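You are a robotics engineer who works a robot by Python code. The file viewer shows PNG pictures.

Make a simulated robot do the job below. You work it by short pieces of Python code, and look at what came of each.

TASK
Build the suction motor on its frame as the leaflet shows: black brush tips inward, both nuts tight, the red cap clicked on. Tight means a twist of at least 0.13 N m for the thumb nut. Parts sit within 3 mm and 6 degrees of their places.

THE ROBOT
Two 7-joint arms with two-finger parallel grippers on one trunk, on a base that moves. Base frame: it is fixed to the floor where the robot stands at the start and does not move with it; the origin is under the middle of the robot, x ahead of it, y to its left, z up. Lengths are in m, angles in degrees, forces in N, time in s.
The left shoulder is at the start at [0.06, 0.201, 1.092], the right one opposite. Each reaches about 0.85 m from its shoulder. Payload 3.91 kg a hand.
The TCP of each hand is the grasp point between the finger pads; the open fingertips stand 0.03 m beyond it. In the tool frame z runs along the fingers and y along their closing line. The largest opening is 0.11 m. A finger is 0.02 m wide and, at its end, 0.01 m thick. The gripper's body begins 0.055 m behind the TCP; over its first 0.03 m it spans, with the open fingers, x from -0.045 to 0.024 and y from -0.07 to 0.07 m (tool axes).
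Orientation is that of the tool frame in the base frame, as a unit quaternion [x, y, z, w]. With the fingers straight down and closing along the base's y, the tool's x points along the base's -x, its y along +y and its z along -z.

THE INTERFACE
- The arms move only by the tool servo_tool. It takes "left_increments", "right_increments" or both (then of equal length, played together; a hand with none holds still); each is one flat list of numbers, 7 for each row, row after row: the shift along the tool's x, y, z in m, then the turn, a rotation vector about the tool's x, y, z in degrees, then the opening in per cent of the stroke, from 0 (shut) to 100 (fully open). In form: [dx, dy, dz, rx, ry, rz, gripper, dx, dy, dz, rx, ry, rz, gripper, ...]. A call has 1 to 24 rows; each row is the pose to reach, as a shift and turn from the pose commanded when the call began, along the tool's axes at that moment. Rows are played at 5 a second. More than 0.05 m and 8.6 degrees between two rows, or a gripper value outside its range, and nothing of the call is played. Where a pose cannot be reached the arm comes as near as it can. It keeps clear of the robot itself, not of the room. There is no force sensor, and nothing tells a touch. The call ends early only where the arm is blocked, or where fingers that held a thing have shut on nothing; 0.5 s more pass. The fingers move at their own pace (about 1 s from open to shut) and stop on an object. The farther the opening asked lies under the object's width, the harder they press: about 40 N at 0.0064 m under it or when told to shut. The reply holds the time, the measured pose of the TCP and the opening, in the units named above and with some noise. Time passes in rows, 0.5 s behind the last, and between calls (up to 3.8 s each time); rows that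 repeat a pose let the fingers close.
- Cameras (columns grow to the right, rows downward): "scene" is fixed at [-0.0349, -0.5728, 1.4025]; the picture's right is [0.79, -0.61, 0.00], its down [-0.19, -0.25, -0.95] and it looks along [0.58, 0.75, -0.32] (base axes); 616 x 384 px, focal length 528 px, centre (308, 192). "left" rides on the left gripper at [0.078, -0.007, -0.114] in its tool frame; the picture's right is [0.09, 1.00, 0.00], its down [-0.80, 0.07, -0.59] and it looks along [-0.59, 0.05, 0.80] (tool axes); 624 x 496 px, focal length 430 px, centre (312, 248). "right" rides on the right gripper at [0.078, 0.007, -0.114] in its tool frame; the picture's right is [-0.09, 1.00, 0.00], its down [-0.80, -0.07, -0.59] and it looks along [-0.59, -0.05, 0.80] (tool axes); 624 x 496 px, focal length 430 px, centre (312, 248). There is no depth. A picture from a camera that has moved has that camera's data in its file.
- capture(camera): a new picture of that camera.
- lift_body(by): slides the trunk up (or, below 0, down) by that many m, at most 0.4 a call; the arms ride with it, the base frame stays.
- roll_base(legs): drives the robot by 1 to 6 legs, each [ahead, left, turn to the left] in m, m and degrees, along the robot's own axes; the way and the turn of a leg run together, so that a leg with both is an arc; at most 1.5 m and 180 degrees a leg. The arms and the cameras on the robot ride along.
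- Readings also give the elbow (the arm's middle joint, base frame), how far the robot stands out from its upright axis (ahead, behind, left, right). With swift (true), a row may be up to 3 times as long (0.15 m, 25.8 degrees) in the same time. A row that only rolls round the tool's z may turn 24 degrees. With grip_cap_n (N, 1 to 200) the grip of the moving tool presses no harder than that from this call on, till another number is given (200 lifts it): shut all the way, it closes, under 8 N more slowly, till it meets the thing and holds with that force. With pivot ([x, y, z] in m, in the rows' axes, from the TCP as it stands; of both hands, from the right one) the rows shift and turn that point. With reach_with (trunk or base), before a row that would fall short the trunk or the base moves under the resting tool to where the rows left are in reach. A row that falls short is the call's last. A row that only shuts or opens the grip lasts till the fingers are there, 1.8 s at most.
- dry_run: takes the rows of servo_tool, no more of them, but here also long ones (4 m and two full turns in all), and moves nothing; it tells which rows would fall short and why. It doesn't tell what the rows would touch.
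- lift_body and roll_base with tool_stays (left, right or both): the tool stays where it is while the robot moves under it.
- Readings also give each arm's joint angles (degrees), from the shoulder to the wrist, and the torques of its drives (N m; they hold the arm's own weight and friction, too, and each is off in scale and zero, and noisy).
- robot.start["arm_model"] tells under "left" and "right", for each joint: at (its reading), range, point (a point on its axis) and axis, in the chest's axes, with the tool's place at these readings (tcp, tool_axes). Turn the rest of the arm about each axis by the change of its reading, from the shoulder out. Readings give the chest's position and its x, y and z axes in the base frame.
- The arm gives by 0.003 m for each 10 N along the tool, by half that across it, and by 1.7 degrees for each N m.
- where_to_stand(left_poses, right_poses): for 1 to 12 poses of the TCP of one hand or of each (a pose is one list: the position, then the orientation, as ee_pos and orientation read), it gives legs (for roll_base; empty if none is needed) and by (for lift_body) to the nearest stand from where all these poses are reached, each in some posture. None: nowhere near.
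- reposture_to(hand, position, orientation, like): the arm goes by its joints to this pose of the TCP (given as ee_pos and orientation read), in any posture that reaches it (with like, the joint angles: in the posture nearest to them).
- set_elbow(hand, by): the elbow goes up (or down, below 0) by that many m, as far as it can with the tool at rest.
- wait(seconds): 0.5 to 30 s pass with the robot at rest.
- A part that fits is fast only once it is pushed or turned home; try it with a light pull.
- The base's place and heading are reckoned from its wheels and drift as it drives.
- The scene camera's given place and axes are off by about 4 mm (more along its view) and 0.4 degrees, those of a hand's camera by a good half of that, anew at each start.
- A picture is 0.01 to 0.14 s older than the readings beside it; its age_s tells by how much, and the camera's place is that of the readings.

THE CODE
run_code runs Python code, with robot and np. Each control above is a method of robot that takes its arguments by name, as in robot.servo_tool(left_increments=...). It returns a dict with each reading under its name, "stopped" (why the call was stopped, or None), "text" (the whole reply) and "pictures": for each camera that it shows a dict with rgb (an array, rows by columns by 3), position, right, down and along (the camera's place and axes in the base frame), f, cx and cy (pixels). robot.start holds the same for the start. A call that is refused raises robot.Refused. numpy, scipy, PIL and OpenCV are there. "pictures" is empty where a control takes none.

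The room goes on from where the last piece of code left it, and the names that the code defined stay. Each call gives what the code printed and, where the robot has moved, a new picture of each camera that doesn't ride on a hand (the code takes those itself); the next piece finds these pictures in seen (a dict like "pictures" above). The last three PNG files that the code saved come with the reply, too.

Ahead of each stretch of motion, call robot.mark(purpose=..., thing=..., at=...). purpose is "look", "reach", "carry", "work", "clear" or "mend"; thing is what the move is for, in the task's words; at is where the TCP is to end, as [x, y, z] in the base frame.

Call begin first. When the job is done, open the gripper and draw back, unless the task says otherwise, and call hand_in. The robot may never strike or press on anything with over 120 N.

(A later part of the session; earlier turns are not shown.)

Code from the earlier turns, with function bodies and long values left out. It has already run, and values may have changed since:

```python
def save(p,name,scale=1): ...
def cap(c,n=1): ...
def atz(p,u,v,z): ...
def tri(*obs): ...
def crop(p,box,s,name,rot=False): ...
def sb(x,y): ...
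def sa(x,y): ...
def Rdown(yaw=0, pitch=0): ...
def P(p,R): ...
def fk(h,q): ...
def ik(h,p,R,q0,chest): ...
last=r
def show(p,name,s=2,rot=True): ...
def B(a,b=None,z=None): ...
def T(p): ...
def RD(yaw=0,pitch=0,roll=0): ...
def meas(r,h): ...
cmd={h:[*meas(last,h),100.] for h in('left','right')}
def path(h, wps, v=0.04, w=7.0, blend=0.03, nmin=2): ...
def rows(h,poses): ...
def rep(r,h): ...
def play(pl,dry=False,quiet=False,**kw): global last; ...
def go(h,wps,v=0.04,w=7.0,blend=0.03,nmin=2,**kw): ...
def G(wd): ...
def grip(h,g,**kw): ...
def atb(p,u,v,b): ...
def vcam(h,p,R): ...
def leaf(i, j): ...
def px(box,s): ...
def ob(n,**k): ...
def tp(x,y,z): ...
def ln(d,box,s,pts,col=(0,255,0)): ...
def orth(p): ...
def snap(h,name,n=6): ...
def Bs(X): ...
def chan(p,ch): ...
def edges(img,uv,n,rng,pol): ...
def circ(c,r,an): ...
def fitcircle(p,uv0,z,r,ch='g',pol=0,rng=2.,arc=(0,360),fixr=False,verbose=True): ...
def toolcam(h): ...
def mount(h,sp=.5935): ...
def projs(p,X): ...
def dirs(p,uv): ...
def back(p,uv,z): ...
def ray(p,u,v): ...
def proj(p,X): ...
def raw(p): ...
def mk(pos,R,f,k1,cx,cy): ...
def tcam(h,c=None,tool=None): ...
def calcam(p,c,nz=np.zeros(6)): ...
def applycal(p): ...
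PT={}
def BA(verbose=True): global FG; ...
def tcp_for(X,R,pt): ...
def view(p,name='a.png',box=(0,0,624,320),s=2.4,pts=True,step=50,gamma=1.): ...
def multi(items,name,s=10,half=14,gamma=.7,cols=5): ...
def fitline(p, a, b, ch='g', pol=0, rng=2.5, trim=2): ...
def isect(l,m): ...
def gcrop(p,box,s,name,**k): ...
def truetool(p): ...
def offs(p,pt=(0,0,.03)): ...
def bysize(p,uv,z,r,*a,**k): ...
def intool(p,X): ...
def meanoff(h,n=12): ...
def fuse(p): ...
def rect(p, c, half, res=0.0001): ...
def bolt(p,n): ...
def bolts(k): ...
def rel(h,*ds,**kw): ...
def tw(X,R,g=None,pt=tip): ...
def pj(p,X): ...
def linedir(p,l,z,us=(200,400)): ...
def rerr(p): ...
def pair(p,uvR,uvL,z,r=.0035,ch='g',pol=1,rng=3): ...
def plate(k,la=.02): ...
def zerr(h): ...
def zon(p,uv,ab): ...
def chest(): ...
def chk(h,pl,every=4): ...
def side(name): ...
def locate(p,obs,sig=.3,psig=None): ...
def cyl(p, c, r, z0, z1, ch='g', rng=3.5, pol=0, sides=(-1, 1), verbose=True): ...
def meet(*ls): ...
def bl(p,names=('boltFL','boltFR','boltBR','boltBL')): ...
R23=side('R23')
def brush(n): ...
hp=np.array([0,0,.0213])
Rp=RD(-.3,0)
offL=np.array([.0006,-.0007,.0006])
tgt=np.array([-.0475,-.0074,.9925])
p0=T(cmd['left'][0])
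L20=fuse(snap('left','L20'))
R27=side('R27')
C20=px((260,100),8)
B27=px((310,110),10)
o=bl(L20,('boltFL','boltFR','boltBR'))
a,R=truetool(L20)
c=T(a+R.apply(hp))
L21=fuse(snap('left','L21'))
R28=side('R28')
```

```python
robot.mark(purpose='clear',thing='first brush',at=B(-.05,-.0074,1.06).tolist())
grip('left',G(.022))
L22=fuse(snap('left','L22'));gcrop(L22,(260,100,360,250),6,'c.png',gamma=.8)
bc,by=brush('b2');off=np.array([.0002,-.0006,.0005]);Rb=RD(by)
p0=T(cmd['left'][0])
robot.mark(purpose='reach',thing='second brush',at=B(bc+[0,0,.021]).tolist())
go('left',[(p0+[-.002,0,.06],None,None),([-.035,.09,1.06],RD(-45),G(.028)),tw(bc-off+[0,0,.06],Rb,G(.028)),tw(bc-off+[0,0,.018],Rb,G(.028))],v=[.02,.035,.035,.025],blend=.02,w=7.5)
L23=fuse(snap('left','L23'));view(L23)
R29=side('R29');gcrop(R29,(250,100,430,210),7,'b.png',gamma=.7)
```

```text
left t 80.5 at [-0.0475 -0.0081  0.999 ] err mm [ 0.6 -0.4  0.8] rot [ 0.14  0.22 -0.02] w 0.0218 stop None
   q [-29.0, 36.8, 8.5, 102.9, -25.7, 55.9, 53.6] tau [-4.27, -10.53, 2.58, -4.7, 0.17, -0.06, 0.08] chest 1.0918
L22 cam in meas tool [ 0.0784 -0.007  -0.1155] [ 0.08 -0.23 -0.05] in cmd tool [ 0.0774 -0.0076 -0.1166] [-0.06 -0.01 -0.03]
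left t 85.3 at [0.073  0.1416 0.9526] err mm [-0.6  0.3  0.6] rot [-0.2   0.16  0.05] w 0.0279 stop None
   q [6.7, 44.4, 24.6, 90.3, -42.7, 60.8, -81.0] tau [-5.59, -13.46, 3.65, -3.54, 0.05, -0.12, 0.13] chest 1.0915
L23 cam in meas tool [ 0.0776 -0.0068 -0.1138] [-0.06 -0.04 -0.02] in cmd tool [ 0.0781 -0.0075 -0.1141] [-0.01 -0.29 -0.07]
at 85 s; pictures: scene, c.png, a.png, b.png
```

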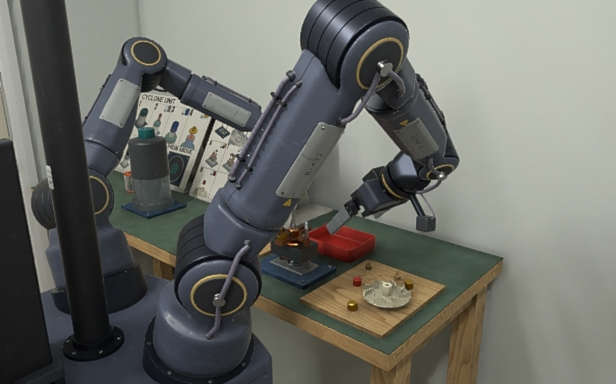

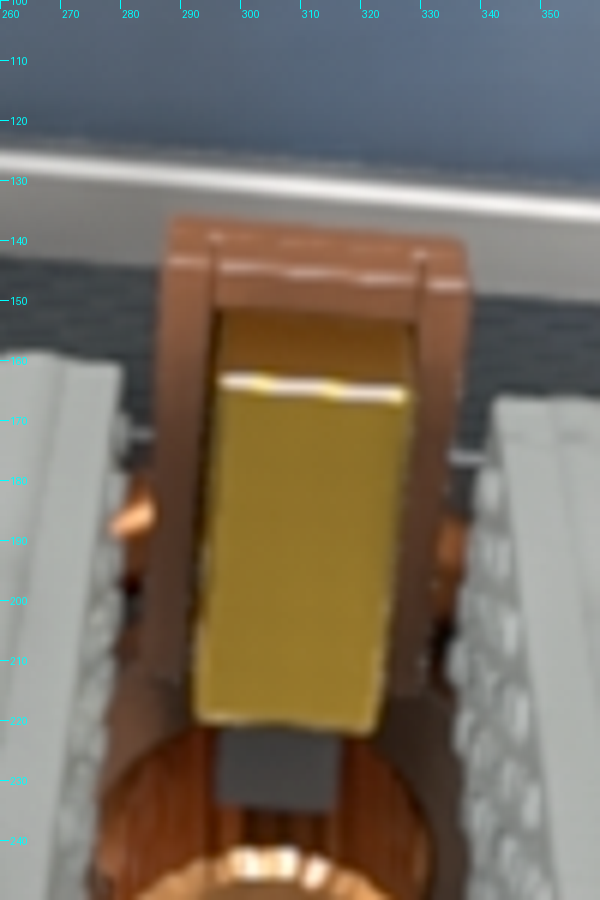

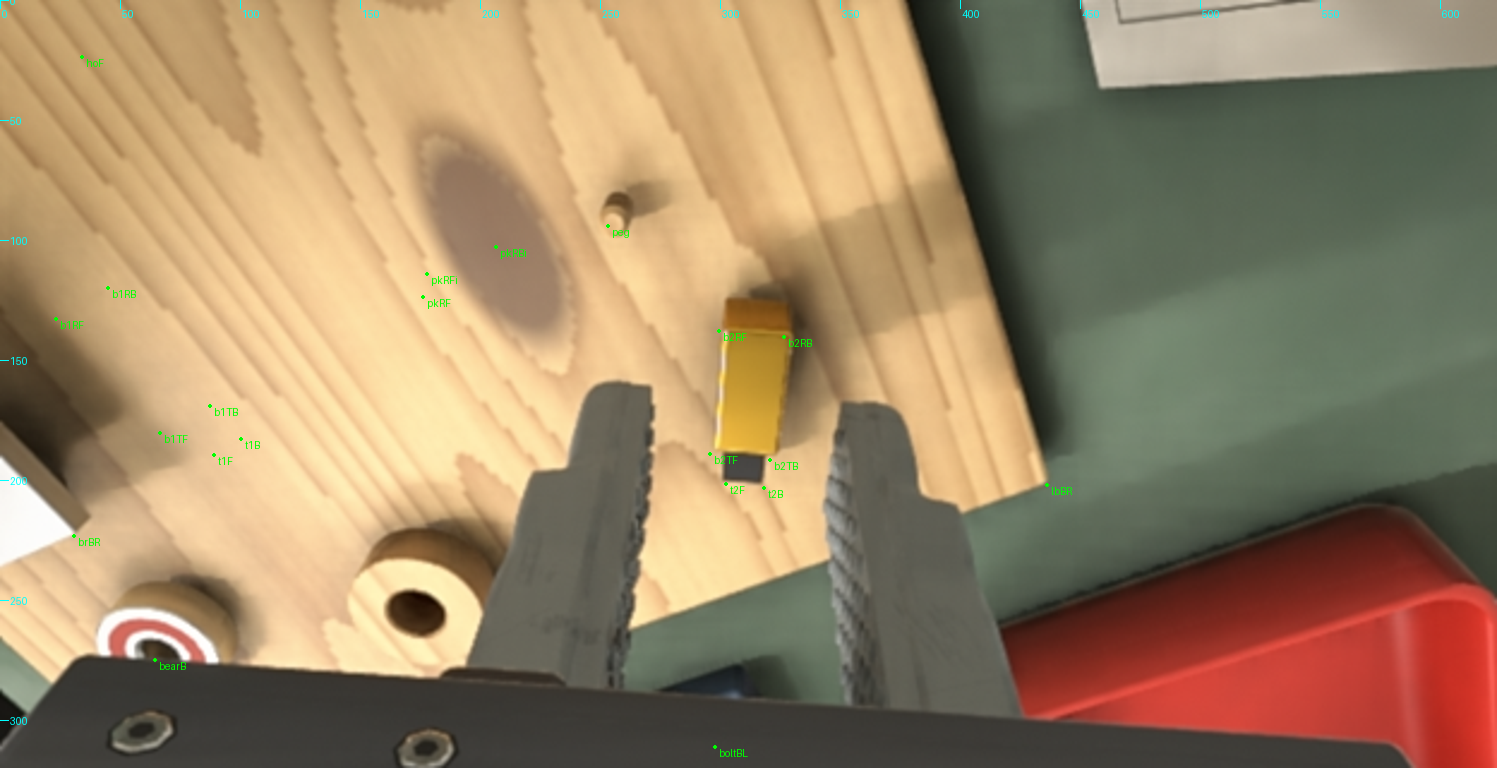

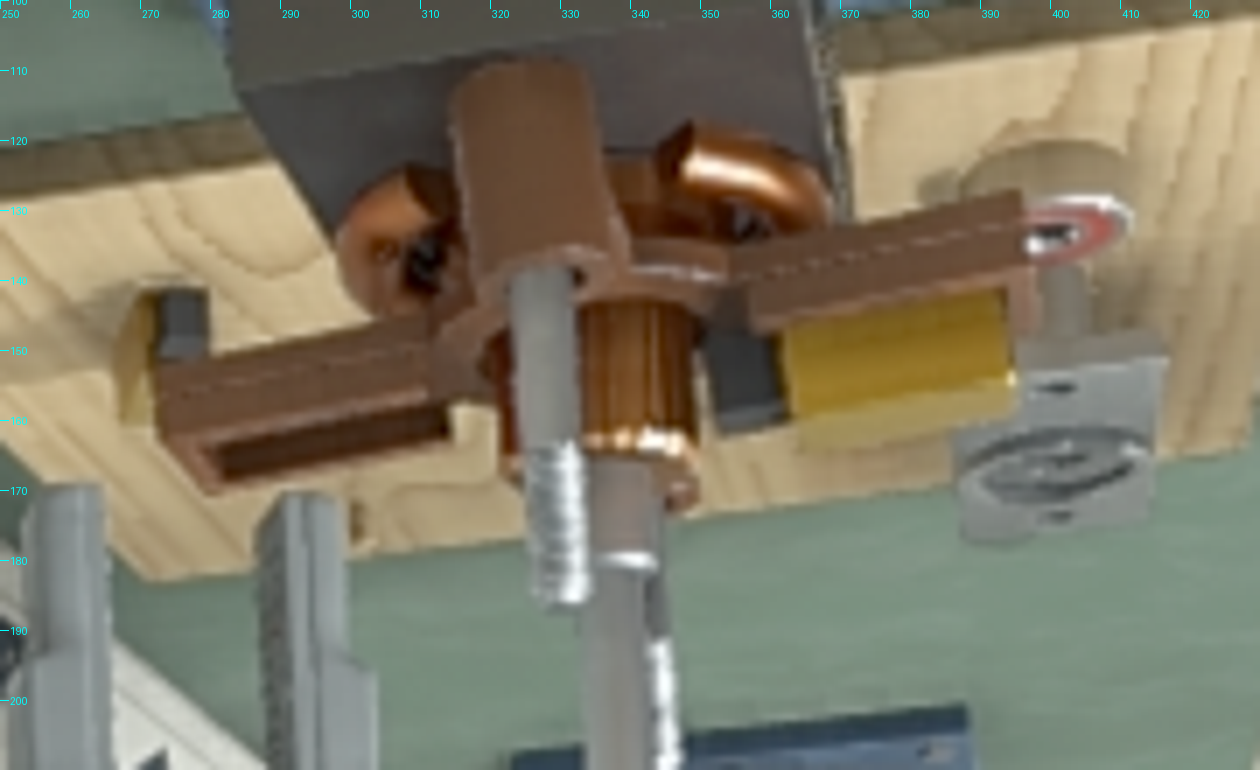

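```python
locate(L23,dict(b2RF=(301.3,137.6),b2RB=(330,139.1),b2TB=(323.7,189.8),b2TF=(297.5,188.3),peg=(256,91.8),lbBR=(436.8,201.3)))
off=offs(L23);print(off)
go('left',[tw(bc-off+[0,0,-.0085],RD(by-.3))],v=.012)
L24=fuse(snap('left','L24'))
gcrop(L24,(260,130,360,250),8,'b.png',gamma=.8,marks=[pj(L24,'b2'+k) for k in('TF','TB','RB','RF')])
B29=px((250,100),7)
print('wall near',atb(R29,*B29(204,447),-.0142),'far',atb(R29,*B29(222,478),-.0006),'outer near',atb(R29,*B29(160,430),-.0175),'front',atb(R29,*B29(1003,289),-.0142))
```

```text
locate {'b2RF': [0.6, -1.2], 'b2RB': [-0.8, -0.3], 'b2TB': [-0.7, 0.3], 'b2TF': [0.3, -0.4], 'peg': [-0.2, 0.7], 'lbBR': [1.5, -0.4]} nz [-1.04 -0.3   0.41  0.    0.    0.07] offs [-0.0012 -0.0006  0.001 ] [-0.21  0.1   0.18]
[-0.0012 -0.0006  0.001 ]
left t 86.3 at [0.0745 0.1398 0.9233] err mm [-0.6 -1.5 -1.7] rot [-0.2   0.16 -0.06] w 0.0279 stop None
   q [6.9, 47.3, 23.2, 90.5, -44.5, 57.9, -80.6] tau [-6.1, -14.03, 3.75, -3.75, 0.07, -0.09, 0.14] chest 1.0915
L24 cam in meas tool [ 0.0789 -0.0055 -0.1162] [ 0.18 -0.16 -0.06] in cmd tool [ 0.0778 -0.0051 -0.1142] [ 0.22 -0.41  0.  ]
wall near [ 0.0268 -0.0142  0.9715] far [ 0.0285 -0.0006  0.9704] outer near [ 0.0307 -0.0175  0.9702] front [-0.0601 -0.0142  0.9659]
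at 86 s; pictures: scene, b.png
```

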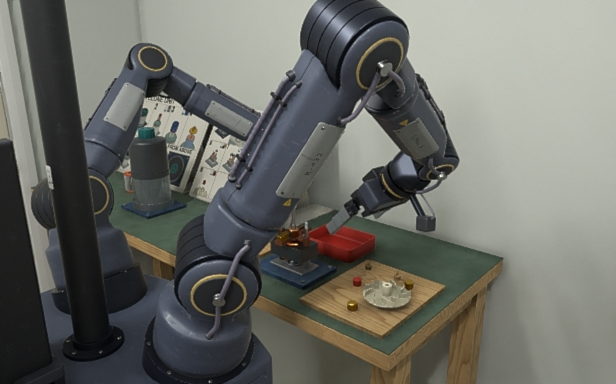

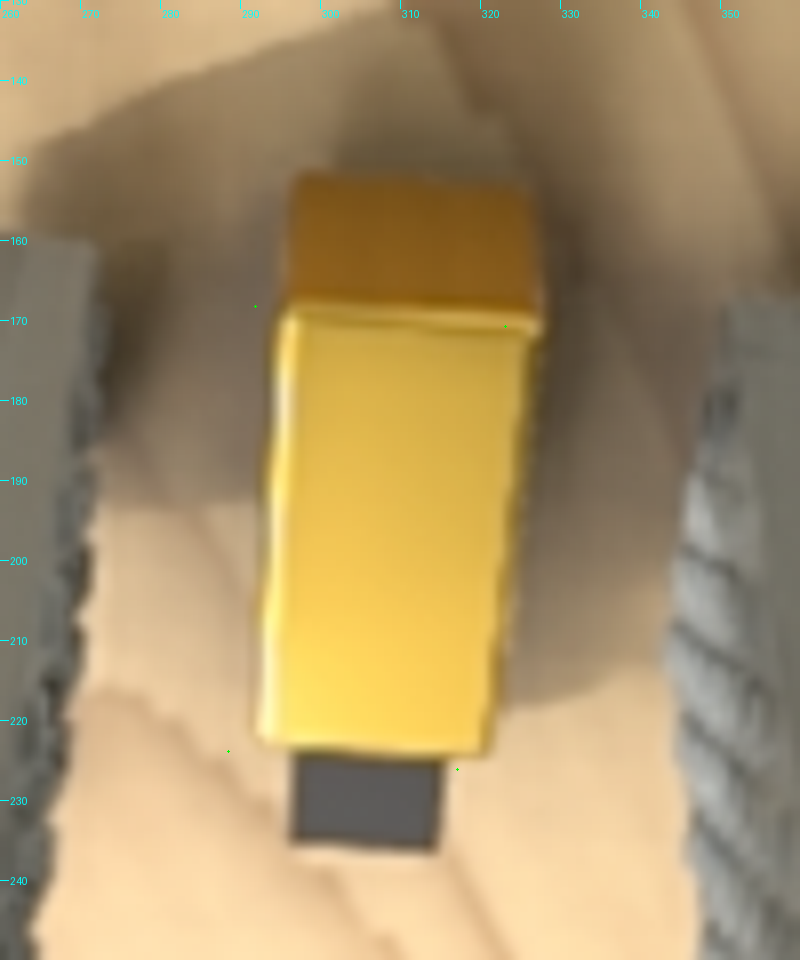

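```python
grip('left',0,grip_cap_n=18)
assert .009<last['left_width']<.0135
Rp=RD(-180.2,0);offL=np.array([-.0003,-.0006,.0008])
tgt=np.array([.0160,-.0074,.9935])
robot.mark(purpose='carry',thing='second brush',at=B(tgt+[0,0,.007]).tolist())
p0=T(cmd['left'][0])
pl=path('left',[(p0+[0,0,.04],None,None),tw([.05,.09,1.025],RD(-155),pt=hp),tw(tgt-offL+[.008,0,.028],Rp,pt=hp),tw(tgt-offL,Rp,pt=hp)],v=[.02,.035,.028,.01],blend=.02)
chk('left',pl,6);play({'left':pl})
L25=fuse(snap('left','L25'));view(L25,pts=False)
R30=side('R30');gcrop(R30,(250,120,370,220),10,'b.png',gamma=.7)
gcrop(L25,(260,100,360,250),8,'c.png',gamma=.8)
```

```text
left t 87.9 at [0.074  0.1399 0.9234] err mm [-1.1 -1.4 -1.6] rot [ 0.21  0.1  -0.06] w 0.0112 stop None
   q [6.7, 47.3, 23.0, 90.6, -44.7, 57.9, -80.3] tau [-5.33, -13.1, 3.39, -3.93, 0.0, -0.07, 0.02] chest 1.0915
0 [0.0751 0.1413 0.9347] [  7.  46.  24.  90. -44.  59. -81.] 0.0 [-0.13  0.31  1.3 ]
6 [0.0536 0.0973 1.0342] [   4.   40.   34.   88.  -41.   73. -106.] 0.0 [-0.16  0.3   1.33]
12 [ 0.0203 -0.0068  1.028 ] [  -6.   47.   40.   87.  -46.   75. -120.] 0.0 [-0.13  0.25  1.31]
14 [ 0.0163 -0.0068  1.014 ] [  -6.   48.   39.   89.  -47.   73. -119.] 0.0 [-0.13  0.25  1.31]
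left t 91.5 at [ 0.0153 -0.0071  1.0126] err mm [-1.  -0.3 -1.4] rot [-0.08  0.35  0.12] w 0.0111 stop None
   q [-5.5, 48.3, 39.6, 89.2, -46.5, 72.7, -118.9] tau [-5.61, -13.3, 4.56, -3.89, 0.17, -0.08, 0.13] chest 1.0919
L25 cam in meas tool [ 0.08   -0.0074 -0.116 ] [-0.01 -0.2  -0.05] in cmd tool [ 0.0798 -0.0075 -0.1141] [-0.09 -0.56 -0.17]
at 92 s; pictures: scene, a.png, b.png, c.png
```

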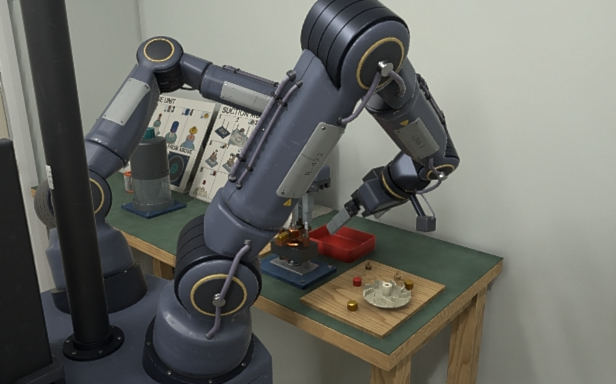

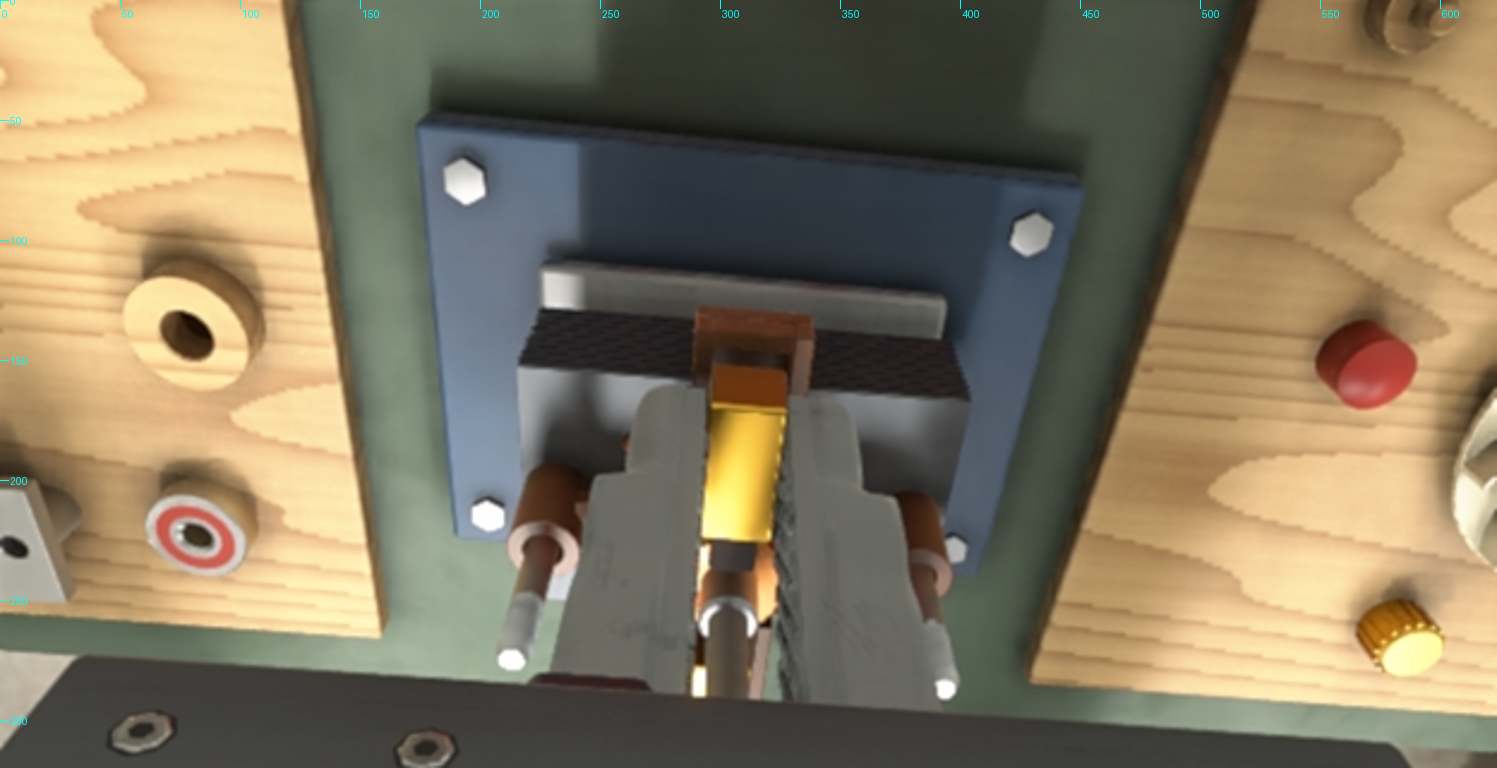

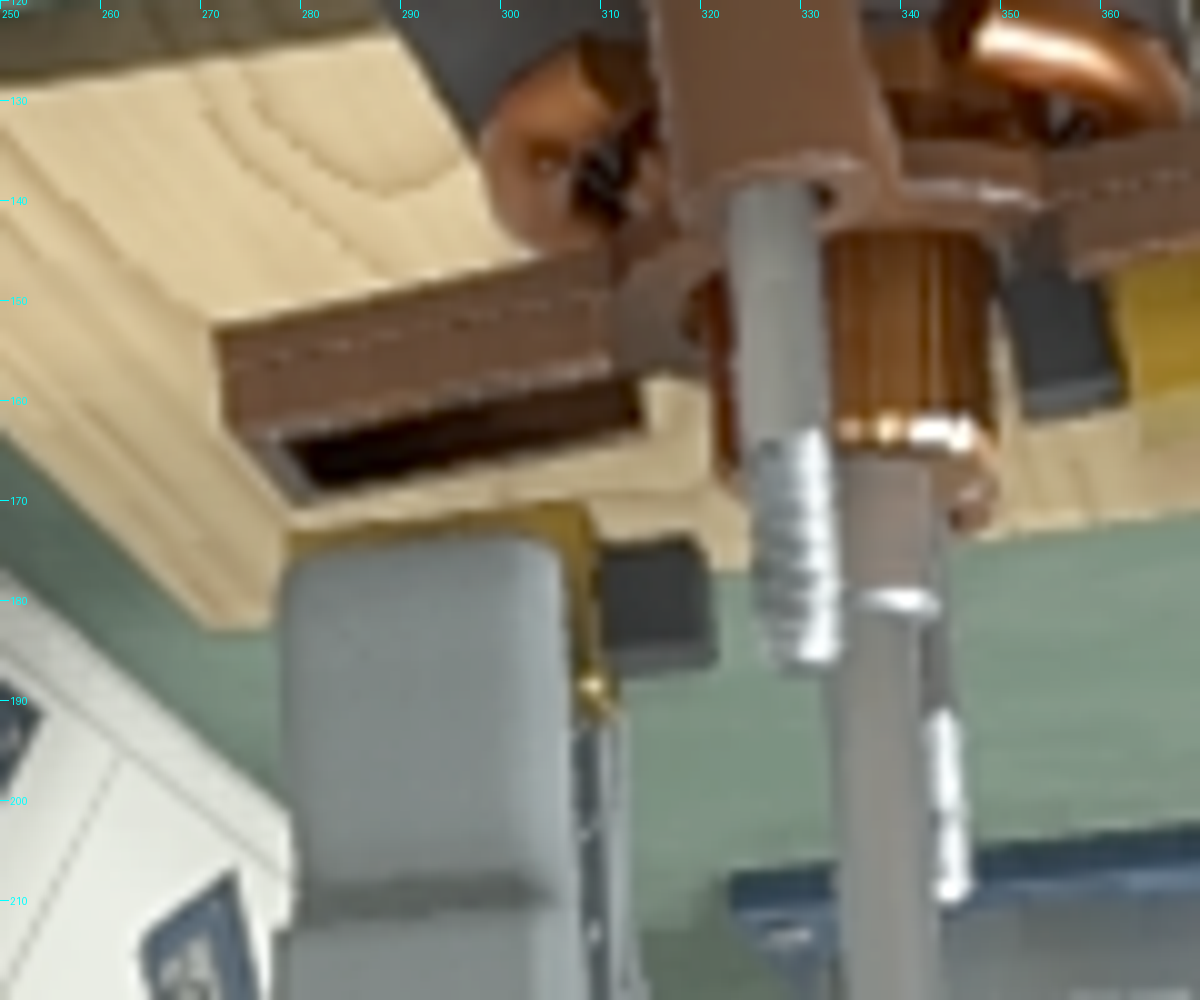

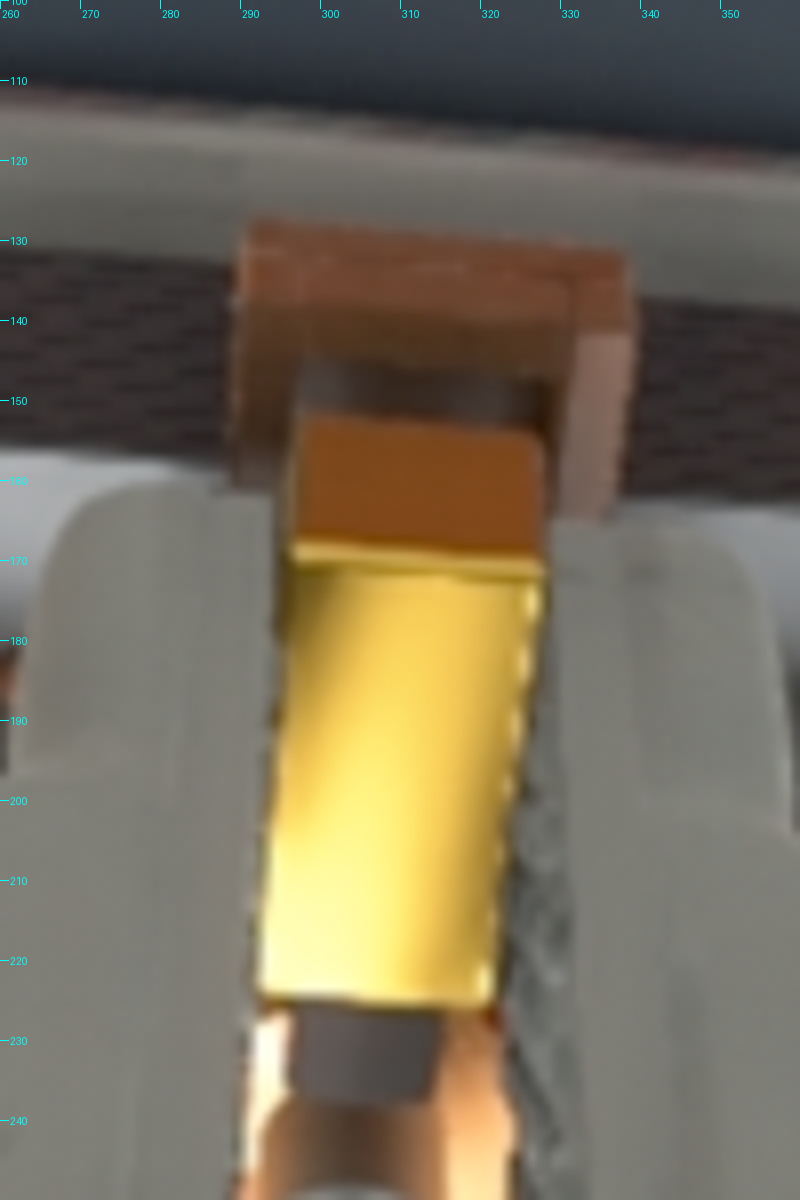

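```python
B30=px((250,120),10)
o=bl(L25,('boltFL','boltBL','boltBR'));o.update(bearB=fitcircle(L25,pj(L25,'bearB'),.9001,.01025,'red',-1,rng=3)[0],studL=(213.4,274.6),studR=(394.2,287.3));locate(L25,o)
for n,uv in o.items():ob(n,L25=uv)
ob('nut1',L25=(588.3,272.5))
a,R=truetool(L25);c=T(a+R.apply(hp));print(c)
print('top',back(L25,np.array([C20(283,550),C20(549,570),C20(496,1011),C20(256,995)]),c[2]))
print('bot',back(L25,np.array([C20(299,411),C20(542,431)]),c[2]-.014))
print('pocket outer',back(L25,np.array([C20(236,296),C20(640,330)]),.9703),'inner',back(L25,np.array([C20(298,354),C20(568,374)]),.9703))
print('side: rear',atb(R30,*B30(285,535),c[1]-.006),'front',atb(R30,*B30(583,499),c[1]-.006),'tip',atb(R30,*B30(695,535),c[1]-.004),atb(R30,*B30(719,664),c[1]+.004),'wall',atb(R30,*B30(281,440),-.0142),atb(R30,*B30(313,490),-.0006),'comm',atb(R30,*B30(710,400),-.006))
```

```text
circle [-0.0703  0.1344  0.9001] d 20.28 mad 0.004 uv [ 81.6  224.12]
locate {'boltFL': [0.1, 0.3], 'boltBL': [0.1, -0.1], 'boltBR': [1.0, -0.0], 'bearB': [-0.0, 0.5], 'studL': [-0.0, -0.1], 'studR': [-0.8, -0.3]} nz [-0.14  0.32 -1.49 -0.1   0.05  0.05] offs [-0.0002 -0.0003 -0.0015] [-0.2   0.51  0.26]
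[ 0.0161 -0.0071  0.9912]
top [[ 0.0276 -0.0011  0.9912]
 [ 0.0276 -0.0131  0.9912]
 [ 0.0037 -0.0131  0.9912]
 [ 0.0036 -0.0013  0.9912]]
bot [[ 0.0279 -0.0014  0.9772]
 [ 0.0279 -0.0131  0.9772]]
pocket outer [[ 0.0305  0.0021  0.9703]
 [ 0.0306 -0.0179  0.9703]] inner [[ 0.0278 -0.0012  0.9703]
 [ 0.0279 -0.0146  0.9703]]
side: rear [ 0.028  -0.0131  0.9787] front [ 0.0046 -0.0131  0.9789] tip [-0.0035 -0.0111  0.9821] [-0.0034 -0.0031  0.99  ] wall [ 0.0276 -0.0142  0.9715] [ 0.0289 -0.0006  0.9709] comm [-0.0045 -0.006   0.9698]
at 92 s; pictures: none, as the robot has not moved
```

```python
rel('left',[-.0006,-.0006,-.002],[-.0006,-.0006,-.0137],v=[.0015,.003])
L26=fuse(snap('left','L26'))
R31=side('R31');gcrop(R31,(250,100,430,210),7,'b.png',gamma=.7)
gcrop(L26,(260,100,360,250),6,'c.png',gamma=.8)
```

```text
left t 93.2 at [ 0.016  -0.0081  0.9989] err mm [ 0.3 -0.7 -1.4] rot [0.13 0.1  0.12] w 0.0111 stop None
   q [-5.8, 49.4, 38.6, 89.9, -47.7, 71.1, -118.0] tau [-5.0, -13.0, 4.46, -3.71, 0.0, -0.11, 0.05] chest 1.0919
L26 cam in meas tool [ 0.0796 -0.0059 -0.1157] [ 0.2  -0.06 -0.  ] in cmd tool [ 0.0802 -0.0051 -0.1142] [ 0.32 -0.16 -0.13]
at 93 s; pictures: scene, b.png, c.png
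```

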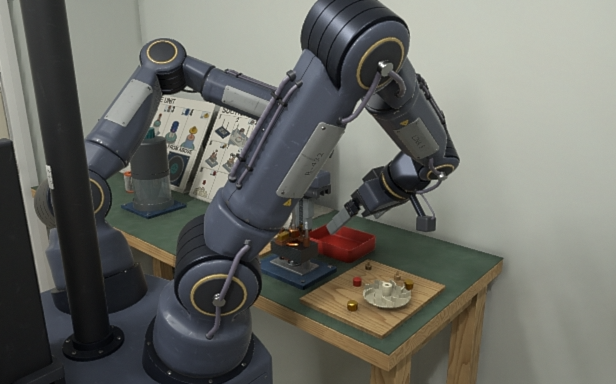

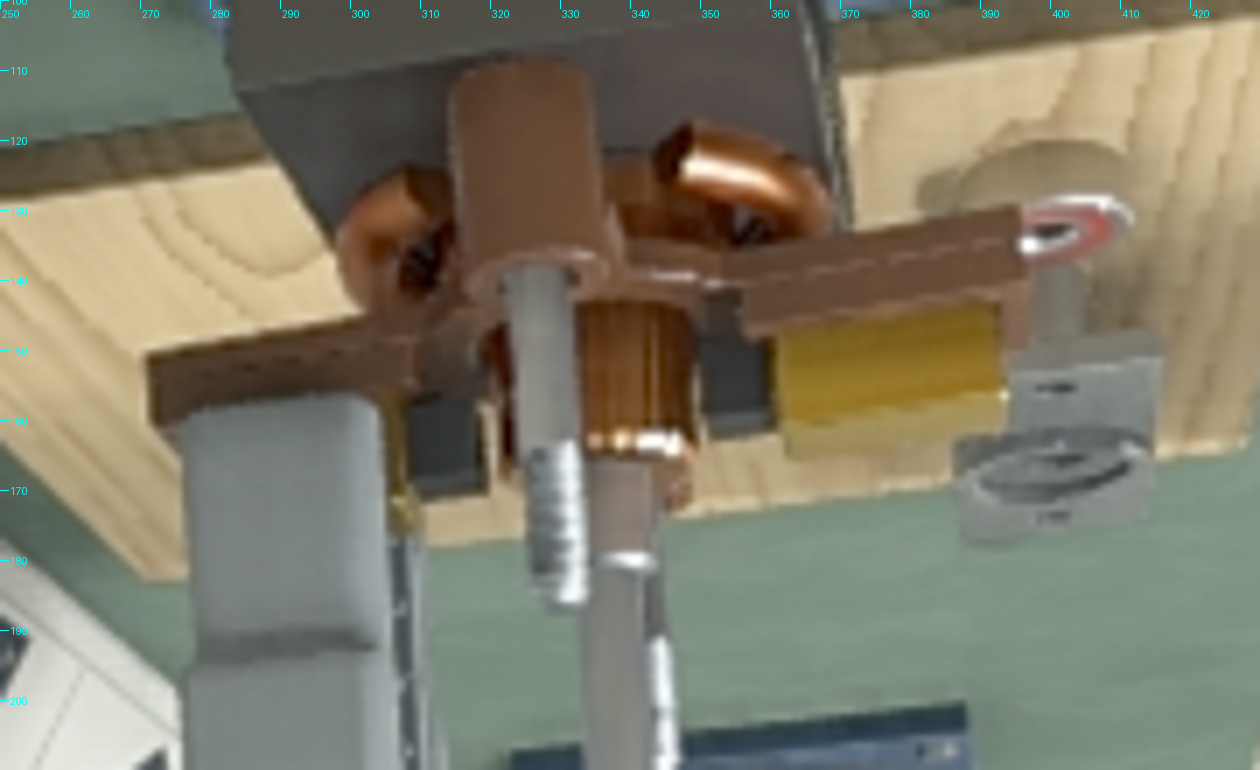

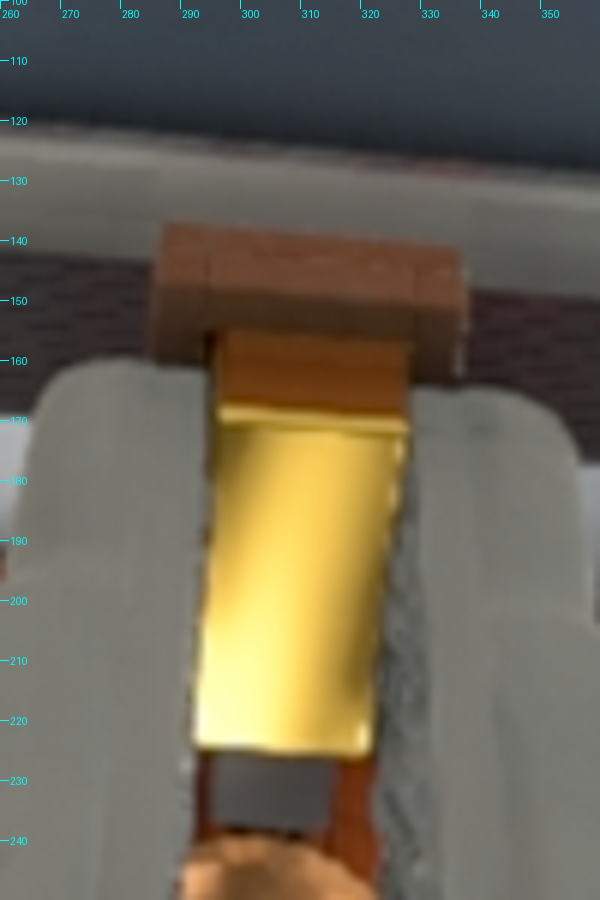

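```python
robot.mark(purpose='clear',thing='second brush',at=B(.018,-.0074,1.06).tolist())
grip('left',G(.022))
br=(PT['brR']+PT['brL'])/2;off=np.array([-.0004,-.0008,-.0005]);Rb=RD(-180.5,-.2)
p0=T(cmd['left'][0])
robot.mark(purpose='reach',thing='bridge plate',at=B(br+[0,0,.022]).tolist())
pl=path('left',[(p0+[.003,0,.065],None,None),([.012,.09,1.06],None,G(.04)),tw(br-off+[0,0,.06],Rb,G(.1)),tw(br-off+[0,0,.02],Rb,G(.1))],v=[.02,.035,.035,.025],blend=.02)
chk('left',pl,5);play({'left':pl})
L27=fuse(snap('left','L27'));view(L27)
R32=side('R32');gcrop(R32,(250,100,430,270),7,'b.png',gamma=.7)
```

```text
left t 94.0 at [ 0.016  -0.0088  1.    ] err mm [ 0.3 -1.4 -0.3] rot [0.24 0.09 0.12] w 0.0224 stop None
   q [-5.9, 49.4, 38.6, 89.9, -47.6, 71.2, -118.0] tau [-5.46, -13.02, 4.44, -3.85, 0.09, -0.07, 0.08] chest 1.0919
0 [ 0.0161 -0.0074  1.0097] [  -6.   49.   39.   89.  -47.   72. -119.] 0.0 [-0.13  0.25  1.31]
5 [0.0141 0.0589 1.0617] [   3.   38.   43.   92.  -42.   77. -128.] 0.0 [-0.17  0.3   1.34]
10 [-0.0562  0.1924  1.0101] [  27.   21.   43.  116.  -40.   60. -142.] 0.0 [-0.27  0.36  1.37]
13 [-0.0695  0.2125  0.9603] [  30.   24.   38.  122.  -46.   52. -140.] 0.0 [-0.26  0.37  1.36]
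left t 97.2 at [-0.0721  0.2125  0.9603] err mm [-2.6  0.  -0. ] rot [-0.24  0.11 -0.16] w 0.0996 stop None
   q [31.0, 24.3, 39.6, 122.2, -46.8, 51.8, -140.1] tau [-3.66, -9.46, 3.17, -3.35, 0.12, -0.08, 0.12] chest 1.0921
L27 cam in meas tool [ 0.0796 -0.0075 -0.1149] [ 0.03 -0.14  0.03] in cmd tool [ 0.0773 -0.0077 -0.1147] [-0.21 -0.24  0.19]
at 97 s; pictures: scene, a.png, b.png
```

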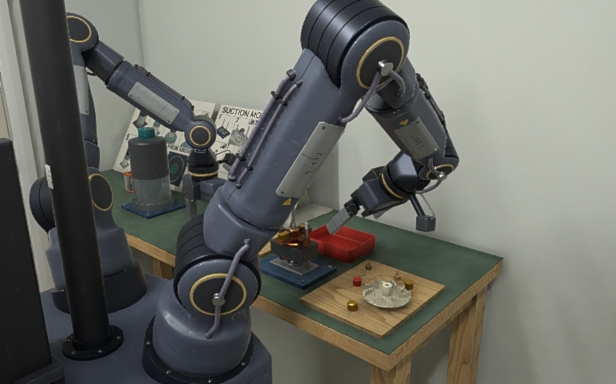

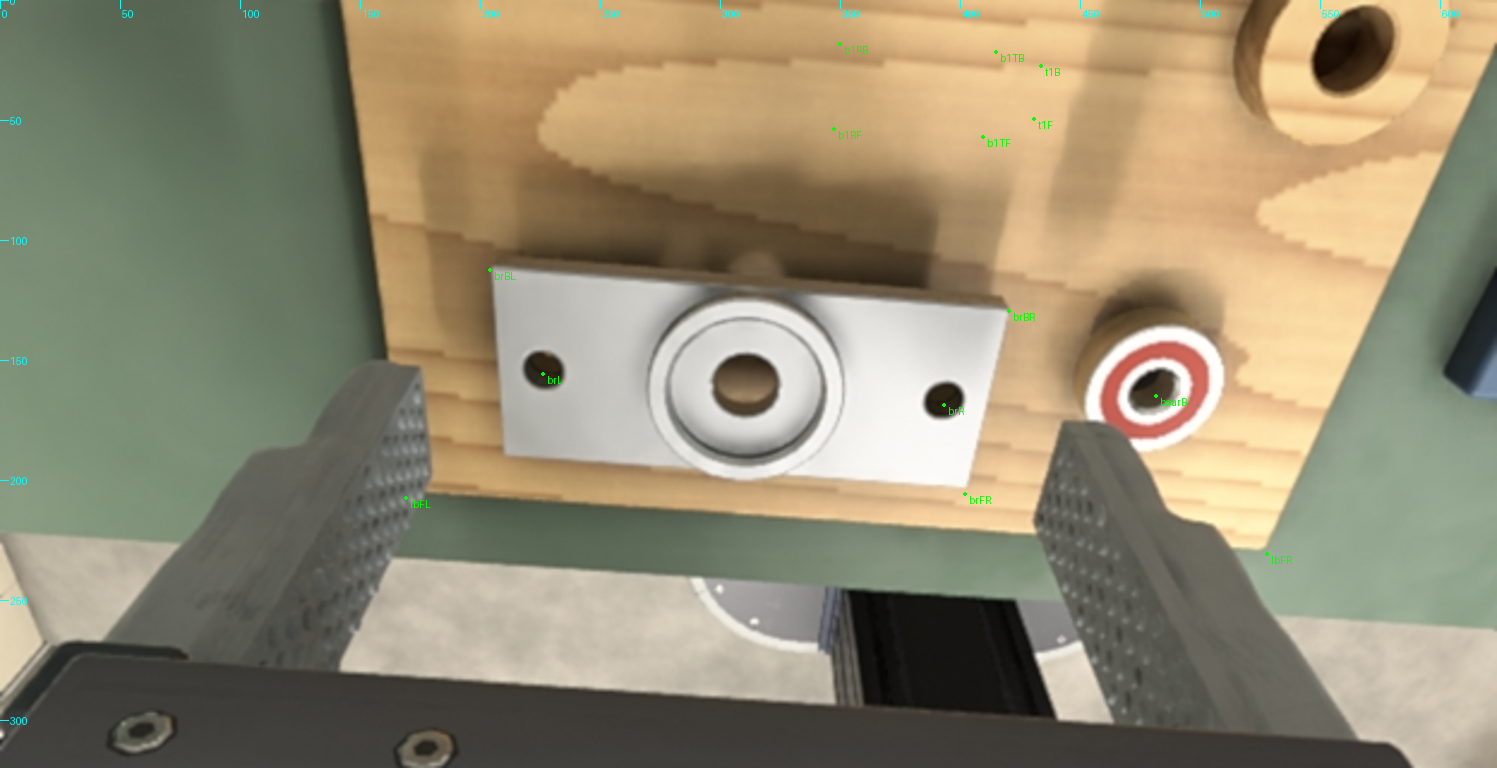

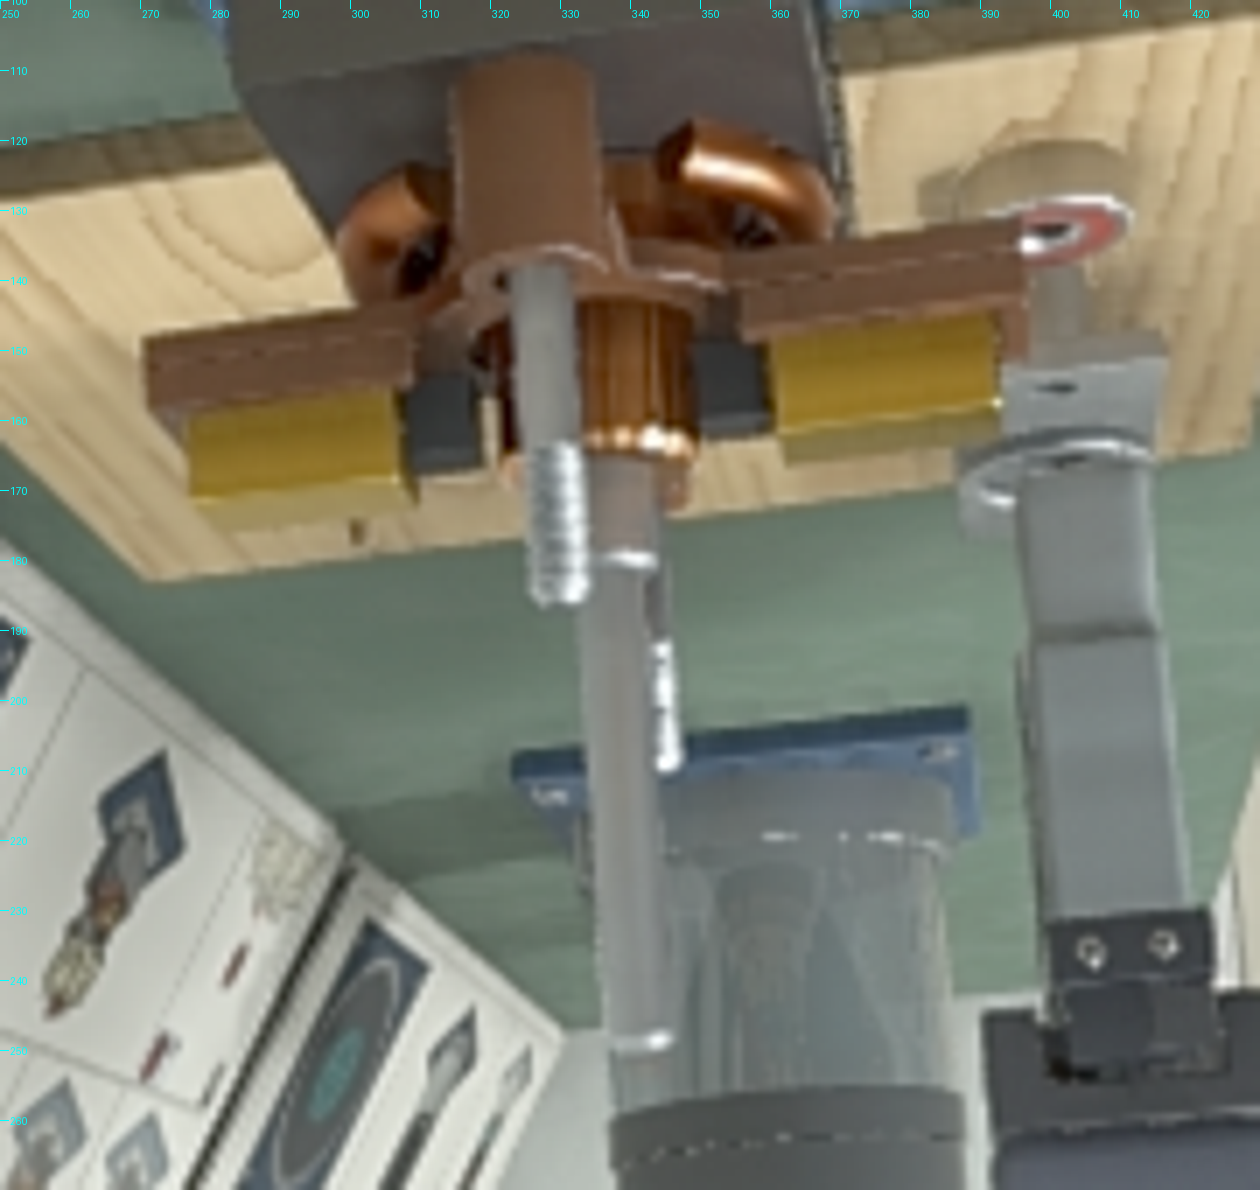

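```python
for n in('brL','brR'):ob(n,L27=fitcircle(L27,pj(L27,n),.9098,.0036,'g',1,rng=3)[0])
ob('bearB',L27=fitcircle(L27,pj(L27,'bearB'),.9001,.01025,'red',-1,rng=3)[0]);ob('brFR',L27=(403.3,203.2));ob('brBL',L27=(204.8,110.8));ob('brBR',L27=(420.5,129.2));ob('lbFR',L27=(527.8,229.3))
BA(['brL','brR','bearB','studL','studR','nut1','nut2','cap','fan','bearS'])
off=offs(L27);print(off,rerr(L27));br=(PT['brR']+PT['brL'])/2
fitcircle(L27,(310.8,160.5),.9098,.006,'g',1)
go('left',[tw(br-off+[0,0,-.0088],RD(-180.2,-.2))],v=.011)
L28=fuse(snap('left','L28'));view(L28,pts=False)
X=pair(L28,pj(L28,'brR'),pj(L28,'brL'),.9098)
if np.abs(intool(L28,X.mean(0))[:2]).max()<.002:
    grip('left',0,grip_cap_n=30)
    L29=fuse(snap('left','L29'));view(L29,pts=False)
    X=pair(L29,pj(L28,'brR'),pj(L28,'brL'),.9098)
```

```text
circle [-0.0689  0.2474  0.9098] d 7.12 mad 0.040 uv [226.68 154.35]
circle [-0.0693  0.1758  0.9098] d 7.13 mad 0.040 uv [393.5  166.96]
circle [-0.069   0.134   0.9001] d 20.25 mad 0.055 uv [481.25 163.24]
left [ 2.087  1.013 -5.057  0.096 -0.043 -0.072 -0.048 -0.   ] +- [0.32 0.13 0.64 0.05 0.06 0.05 0.25 0.  ]
right [-3.131  1.012  2.178 -0.092  0.046 -0.042 -0.176  0.   ] +- [0.28 0.14 0.6  0.04 0.05 0.05 0.2  0.  ]
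scene [-0.727  5.281  0.122  0.193  0.154 -0.153  0.05  -0.023] +- [4.7  5.74 4.5  0.12 0.18 0.14 0.66 0.03]
fg [ 0.96  0.17  0.31 -0.4  -0.09 -0.83 -0.22] {'prior': 0.62, 'L1': 0.47, 'L10': 0.51, 'L16': 0.22, 'L17': 0.79, 'L25': 0.7, 'L27': 0.47, 'L3': 0.67, 'L4': 0.46, 'L6': 0.71, 'R1': 0.64, 'R10': 0.36, 'R11': 0.36, 'R13': 0.64, 'R17': 0.83, 'R2': 0.35, 'R3': 0.26, 'R4': 0.18, 'R5': 0.19, 'R6': 0.62, 'R7': 0.49, 'R9': 0.2, 'S0': 0.59, 'f0': 0.32, 'f1': 0.71, 'f2': 0.36, 'f3': 0.39, 'f4': 0.76, 'sright': 0.18, 'sleft': 0.21, 'cons': 0.24}
  outliers L17 [('peg', [0.5, 0.8])]
  outliers R1 [('seat', [-0.3, 1.1])]
studR [-0.0157 -0.0439  1.0023] [0.2 0.2 0.5]
studL [-0.0155  0.028   1.0023] [0.2 0.2 0.5]
nut1 [-0.0768 -0.2087  0.9038] [0.3 0.4 0.7]
nut2 [ 0.0614 -0.2458  0.9038] [0.4 0.4 0.7]
cap [ 0.0049 -0.1604  0.9028] [0.5 0.4 1.1]
fan [-0.0067 -0.2376  0.9223] [0.6 0.5 1.1]
bearB [-0.0697  0.1336  0.9   ] [0.3 0.3 0.6]
brR [-0.07    0.1757  0.9098] [0.3 0.3 0.6]
brL [-0.0696  0.2476  0.9098] [0.3 0.3 0.6]
bearS [-0.0154 -0.008   0.908 ] [0.3 0.2 1.2]
[-0.0013 -0.0002  0.0012] [-0.2347  0.1583 -0.1221]
circle [-0.0698  0.2117  0.9098] d 12.30 mad 0.040 uv [310.89 160.82]
left t 98.3 at [-0.0704  0.2103  0.93  ] err mm [-1.8 -1.6  0.2] rot [-0.11  0.21  0.12] w 0.0996 stop None
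   q [29.1, 29.0, 35.9, 123.0, -52.7, 48.2, -135.1] tau [-3.97, -10.26, 3.26, -2.39, 0.07, -0.15, 0.11] chest 1.0921
L28 cam in meas tool [ 0.0788 -0.0072 -0.1146] [-0.11 -0.2   0.08] in cmd tool [ 0.0774 -0.006  -0.1145] [-0.22 -0.41 -0.04]
circle [-0.0703  0.1758  0.9098] d 7.26 mad 0.003 uv [400.59 207.81]
circle [-0.07    0.2473  0.9098] d 7.21 mad 0.004 uv [209.63 192.72]
pair centre [-0.0707  0.2115  0.9089] yaw -0.26 in tool [-0.0014  0.035   0.0215] [-0.0011 -0.037   0.0213]
left t 99.6 at [-0.0703  0.2106  0.9303] err mm [-1.6 -1.3  0.5] rot [-0.01  0.09  0.12] w 0.0869 stop None
   q [28.9, 28.9, 35.8, 123.0, -52.9, 48.2, -134.8] tau [-3.22, -9.65, 3.51, -2.91, 0.2, -0.01, 0.04] chest 1.092
L29 cam in meas tool [ 0.0795 -0.0073 -0.1131] [ 0.07 -0.19 -0.01] in cmd tool [ 0.078  -0.0061 -0.1135] [ 0.06 -0.27 -0.13]
circle [-0.0699  0.1751  0.9098] d 7.28 mad 0.003 uv [403.55 208.23]
circle [-0.0698  0.2467  0.9098] d 7.26 mad 0.036 uv [212.13 193.07]
pair centre [-0.0703  0.2109  0.9091] yaw -0.09 in tool [-0.0011  0.036   0.0209] [-0.001  -0.036   0.0209]
at 100 s; pictures: scene, a.png
```

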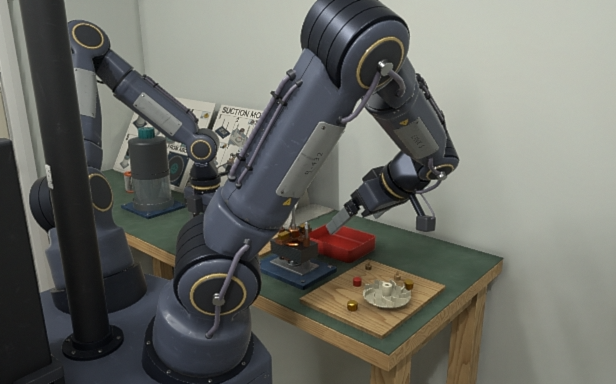

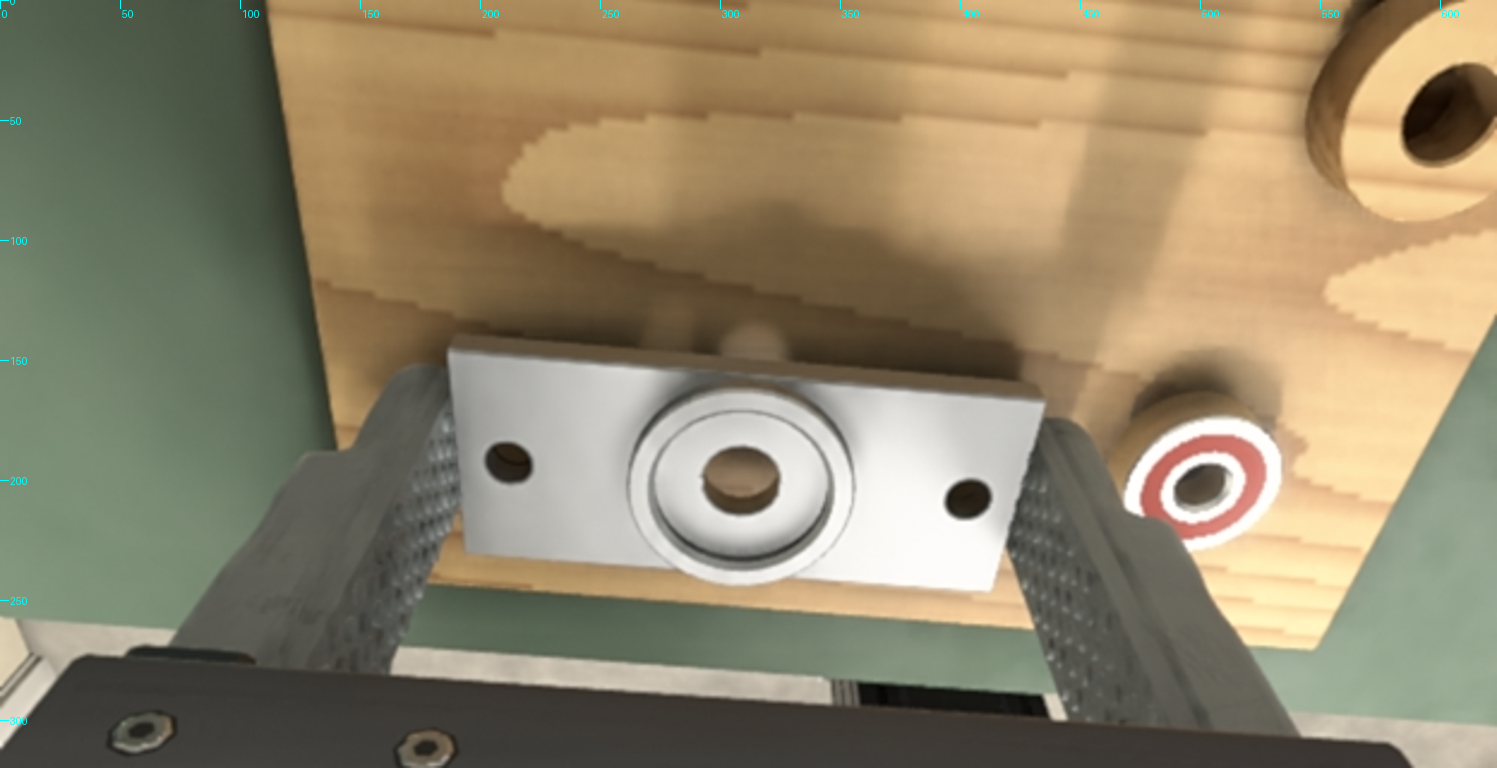

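```python
hp=np.array([-.001,0,.0209]);ctr=(PT['studL']+PT['studR'])/2;offL=np.array([-.0001,-.0004,-.0010]);Rp=RD(-180.3,-.3)
robot.mark(purpose='carry',thing='bridge plate',at=B(ctr[0],ctr[1],1.011).tolist())
p0=T(cmd['left'][0]);c0=np.r_[ctr[:2],0]-offL
go('left',[(p0+[0,0,.04],None,None),tw([-.04,.13,1.085],Rp,pt=hp),tw(c0+[0,0,1.08],Rp,pt=hp),tw(c0+[0,0,1.052],Rp,pt=hp)],v=[.02,.035,.028,.01],blend=.018)
L30=fuse(snap('left','L30'));view(L30,pts=False)
R33=side('R33')
o=bl(L30,('boltBL','boltBR','boltFL','boltFR'));o['bearB']=fitcircle(L30,pj(L30,'bearB'),.9001,.01025,'red',-1,rng=3)[0];locate(L30,o)
X=pair(L30,(403.55,208.2),(212.1,193.1),1.052)
cyl(R33,ctr,.004,1.01,1.035,'red',rng=2);cyl(L30,ctr,.004,1.0,1.02,'g',rng=3)
gcrop(R33,(250,130,430,290),6,'b.png',gamma=.7,marks=[pj(R23,[PT[n][0],PT[n][1],z]) for z in np.arange(1.0,1.05,.002) for n in('studR',)])
```

```text
left t 103.0 at [-0.015  -0.0092  1.0738] err mm [-0.4 -1.6 -0.1] rot [0.   0.3  0.22] w 0.0869 stop None
   q [-6.6, 41.4, 44.1, 90.4, -42.1, 78.9, -117.4] tau [-5.05, -12.23, 4.28, -4.41, 0.08, -0.13, 0.12] chest 1.0918
L30 cam in meas tool [ 0.0798 -0.007  -0.1143] [ 0.12 -0.11 -0.01] in cmd tool [ 0.0799 -0.0057 -0.1138] [ 0.12 -0.41 -0.23]
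circle [-0.0693  0.1336  0.9001] d 20.24 mad 0.002 uv [107.27 142.38]
locate {'boltBR': [-0.0, -0.1], 'boltFL': [-0.1, 0.0], 'bearB': [0.1, 0.1]} nz [-0.15  0.07 -0.02  0.01  0.01  0.05] offs [-0.0002 -0.0011  0.0002] [0.07 0.33 0.33]
circle [-0.0163 -0.045   1.052 ] d 7.32 mad 0.005 uv [403.49 208.24]
circle [-0.0164  0.0276  1.052 ] d 7.38 mad 0.002 uv [212.15 193.2 ]
pair centre [-0.0157 -0.0086  1.0531] yaw 0.03 in tool [-0.0011  0.036   0.0209] [-0.0011 -0.036   0.021 ]
cyl z 1.022 shift mm [-0.09  0.01] d 7.81
cyl z 1.010 shift mm [-0.02  0.44] d 7.96
at 103 s; pictures: scene, a.png, b.png
```

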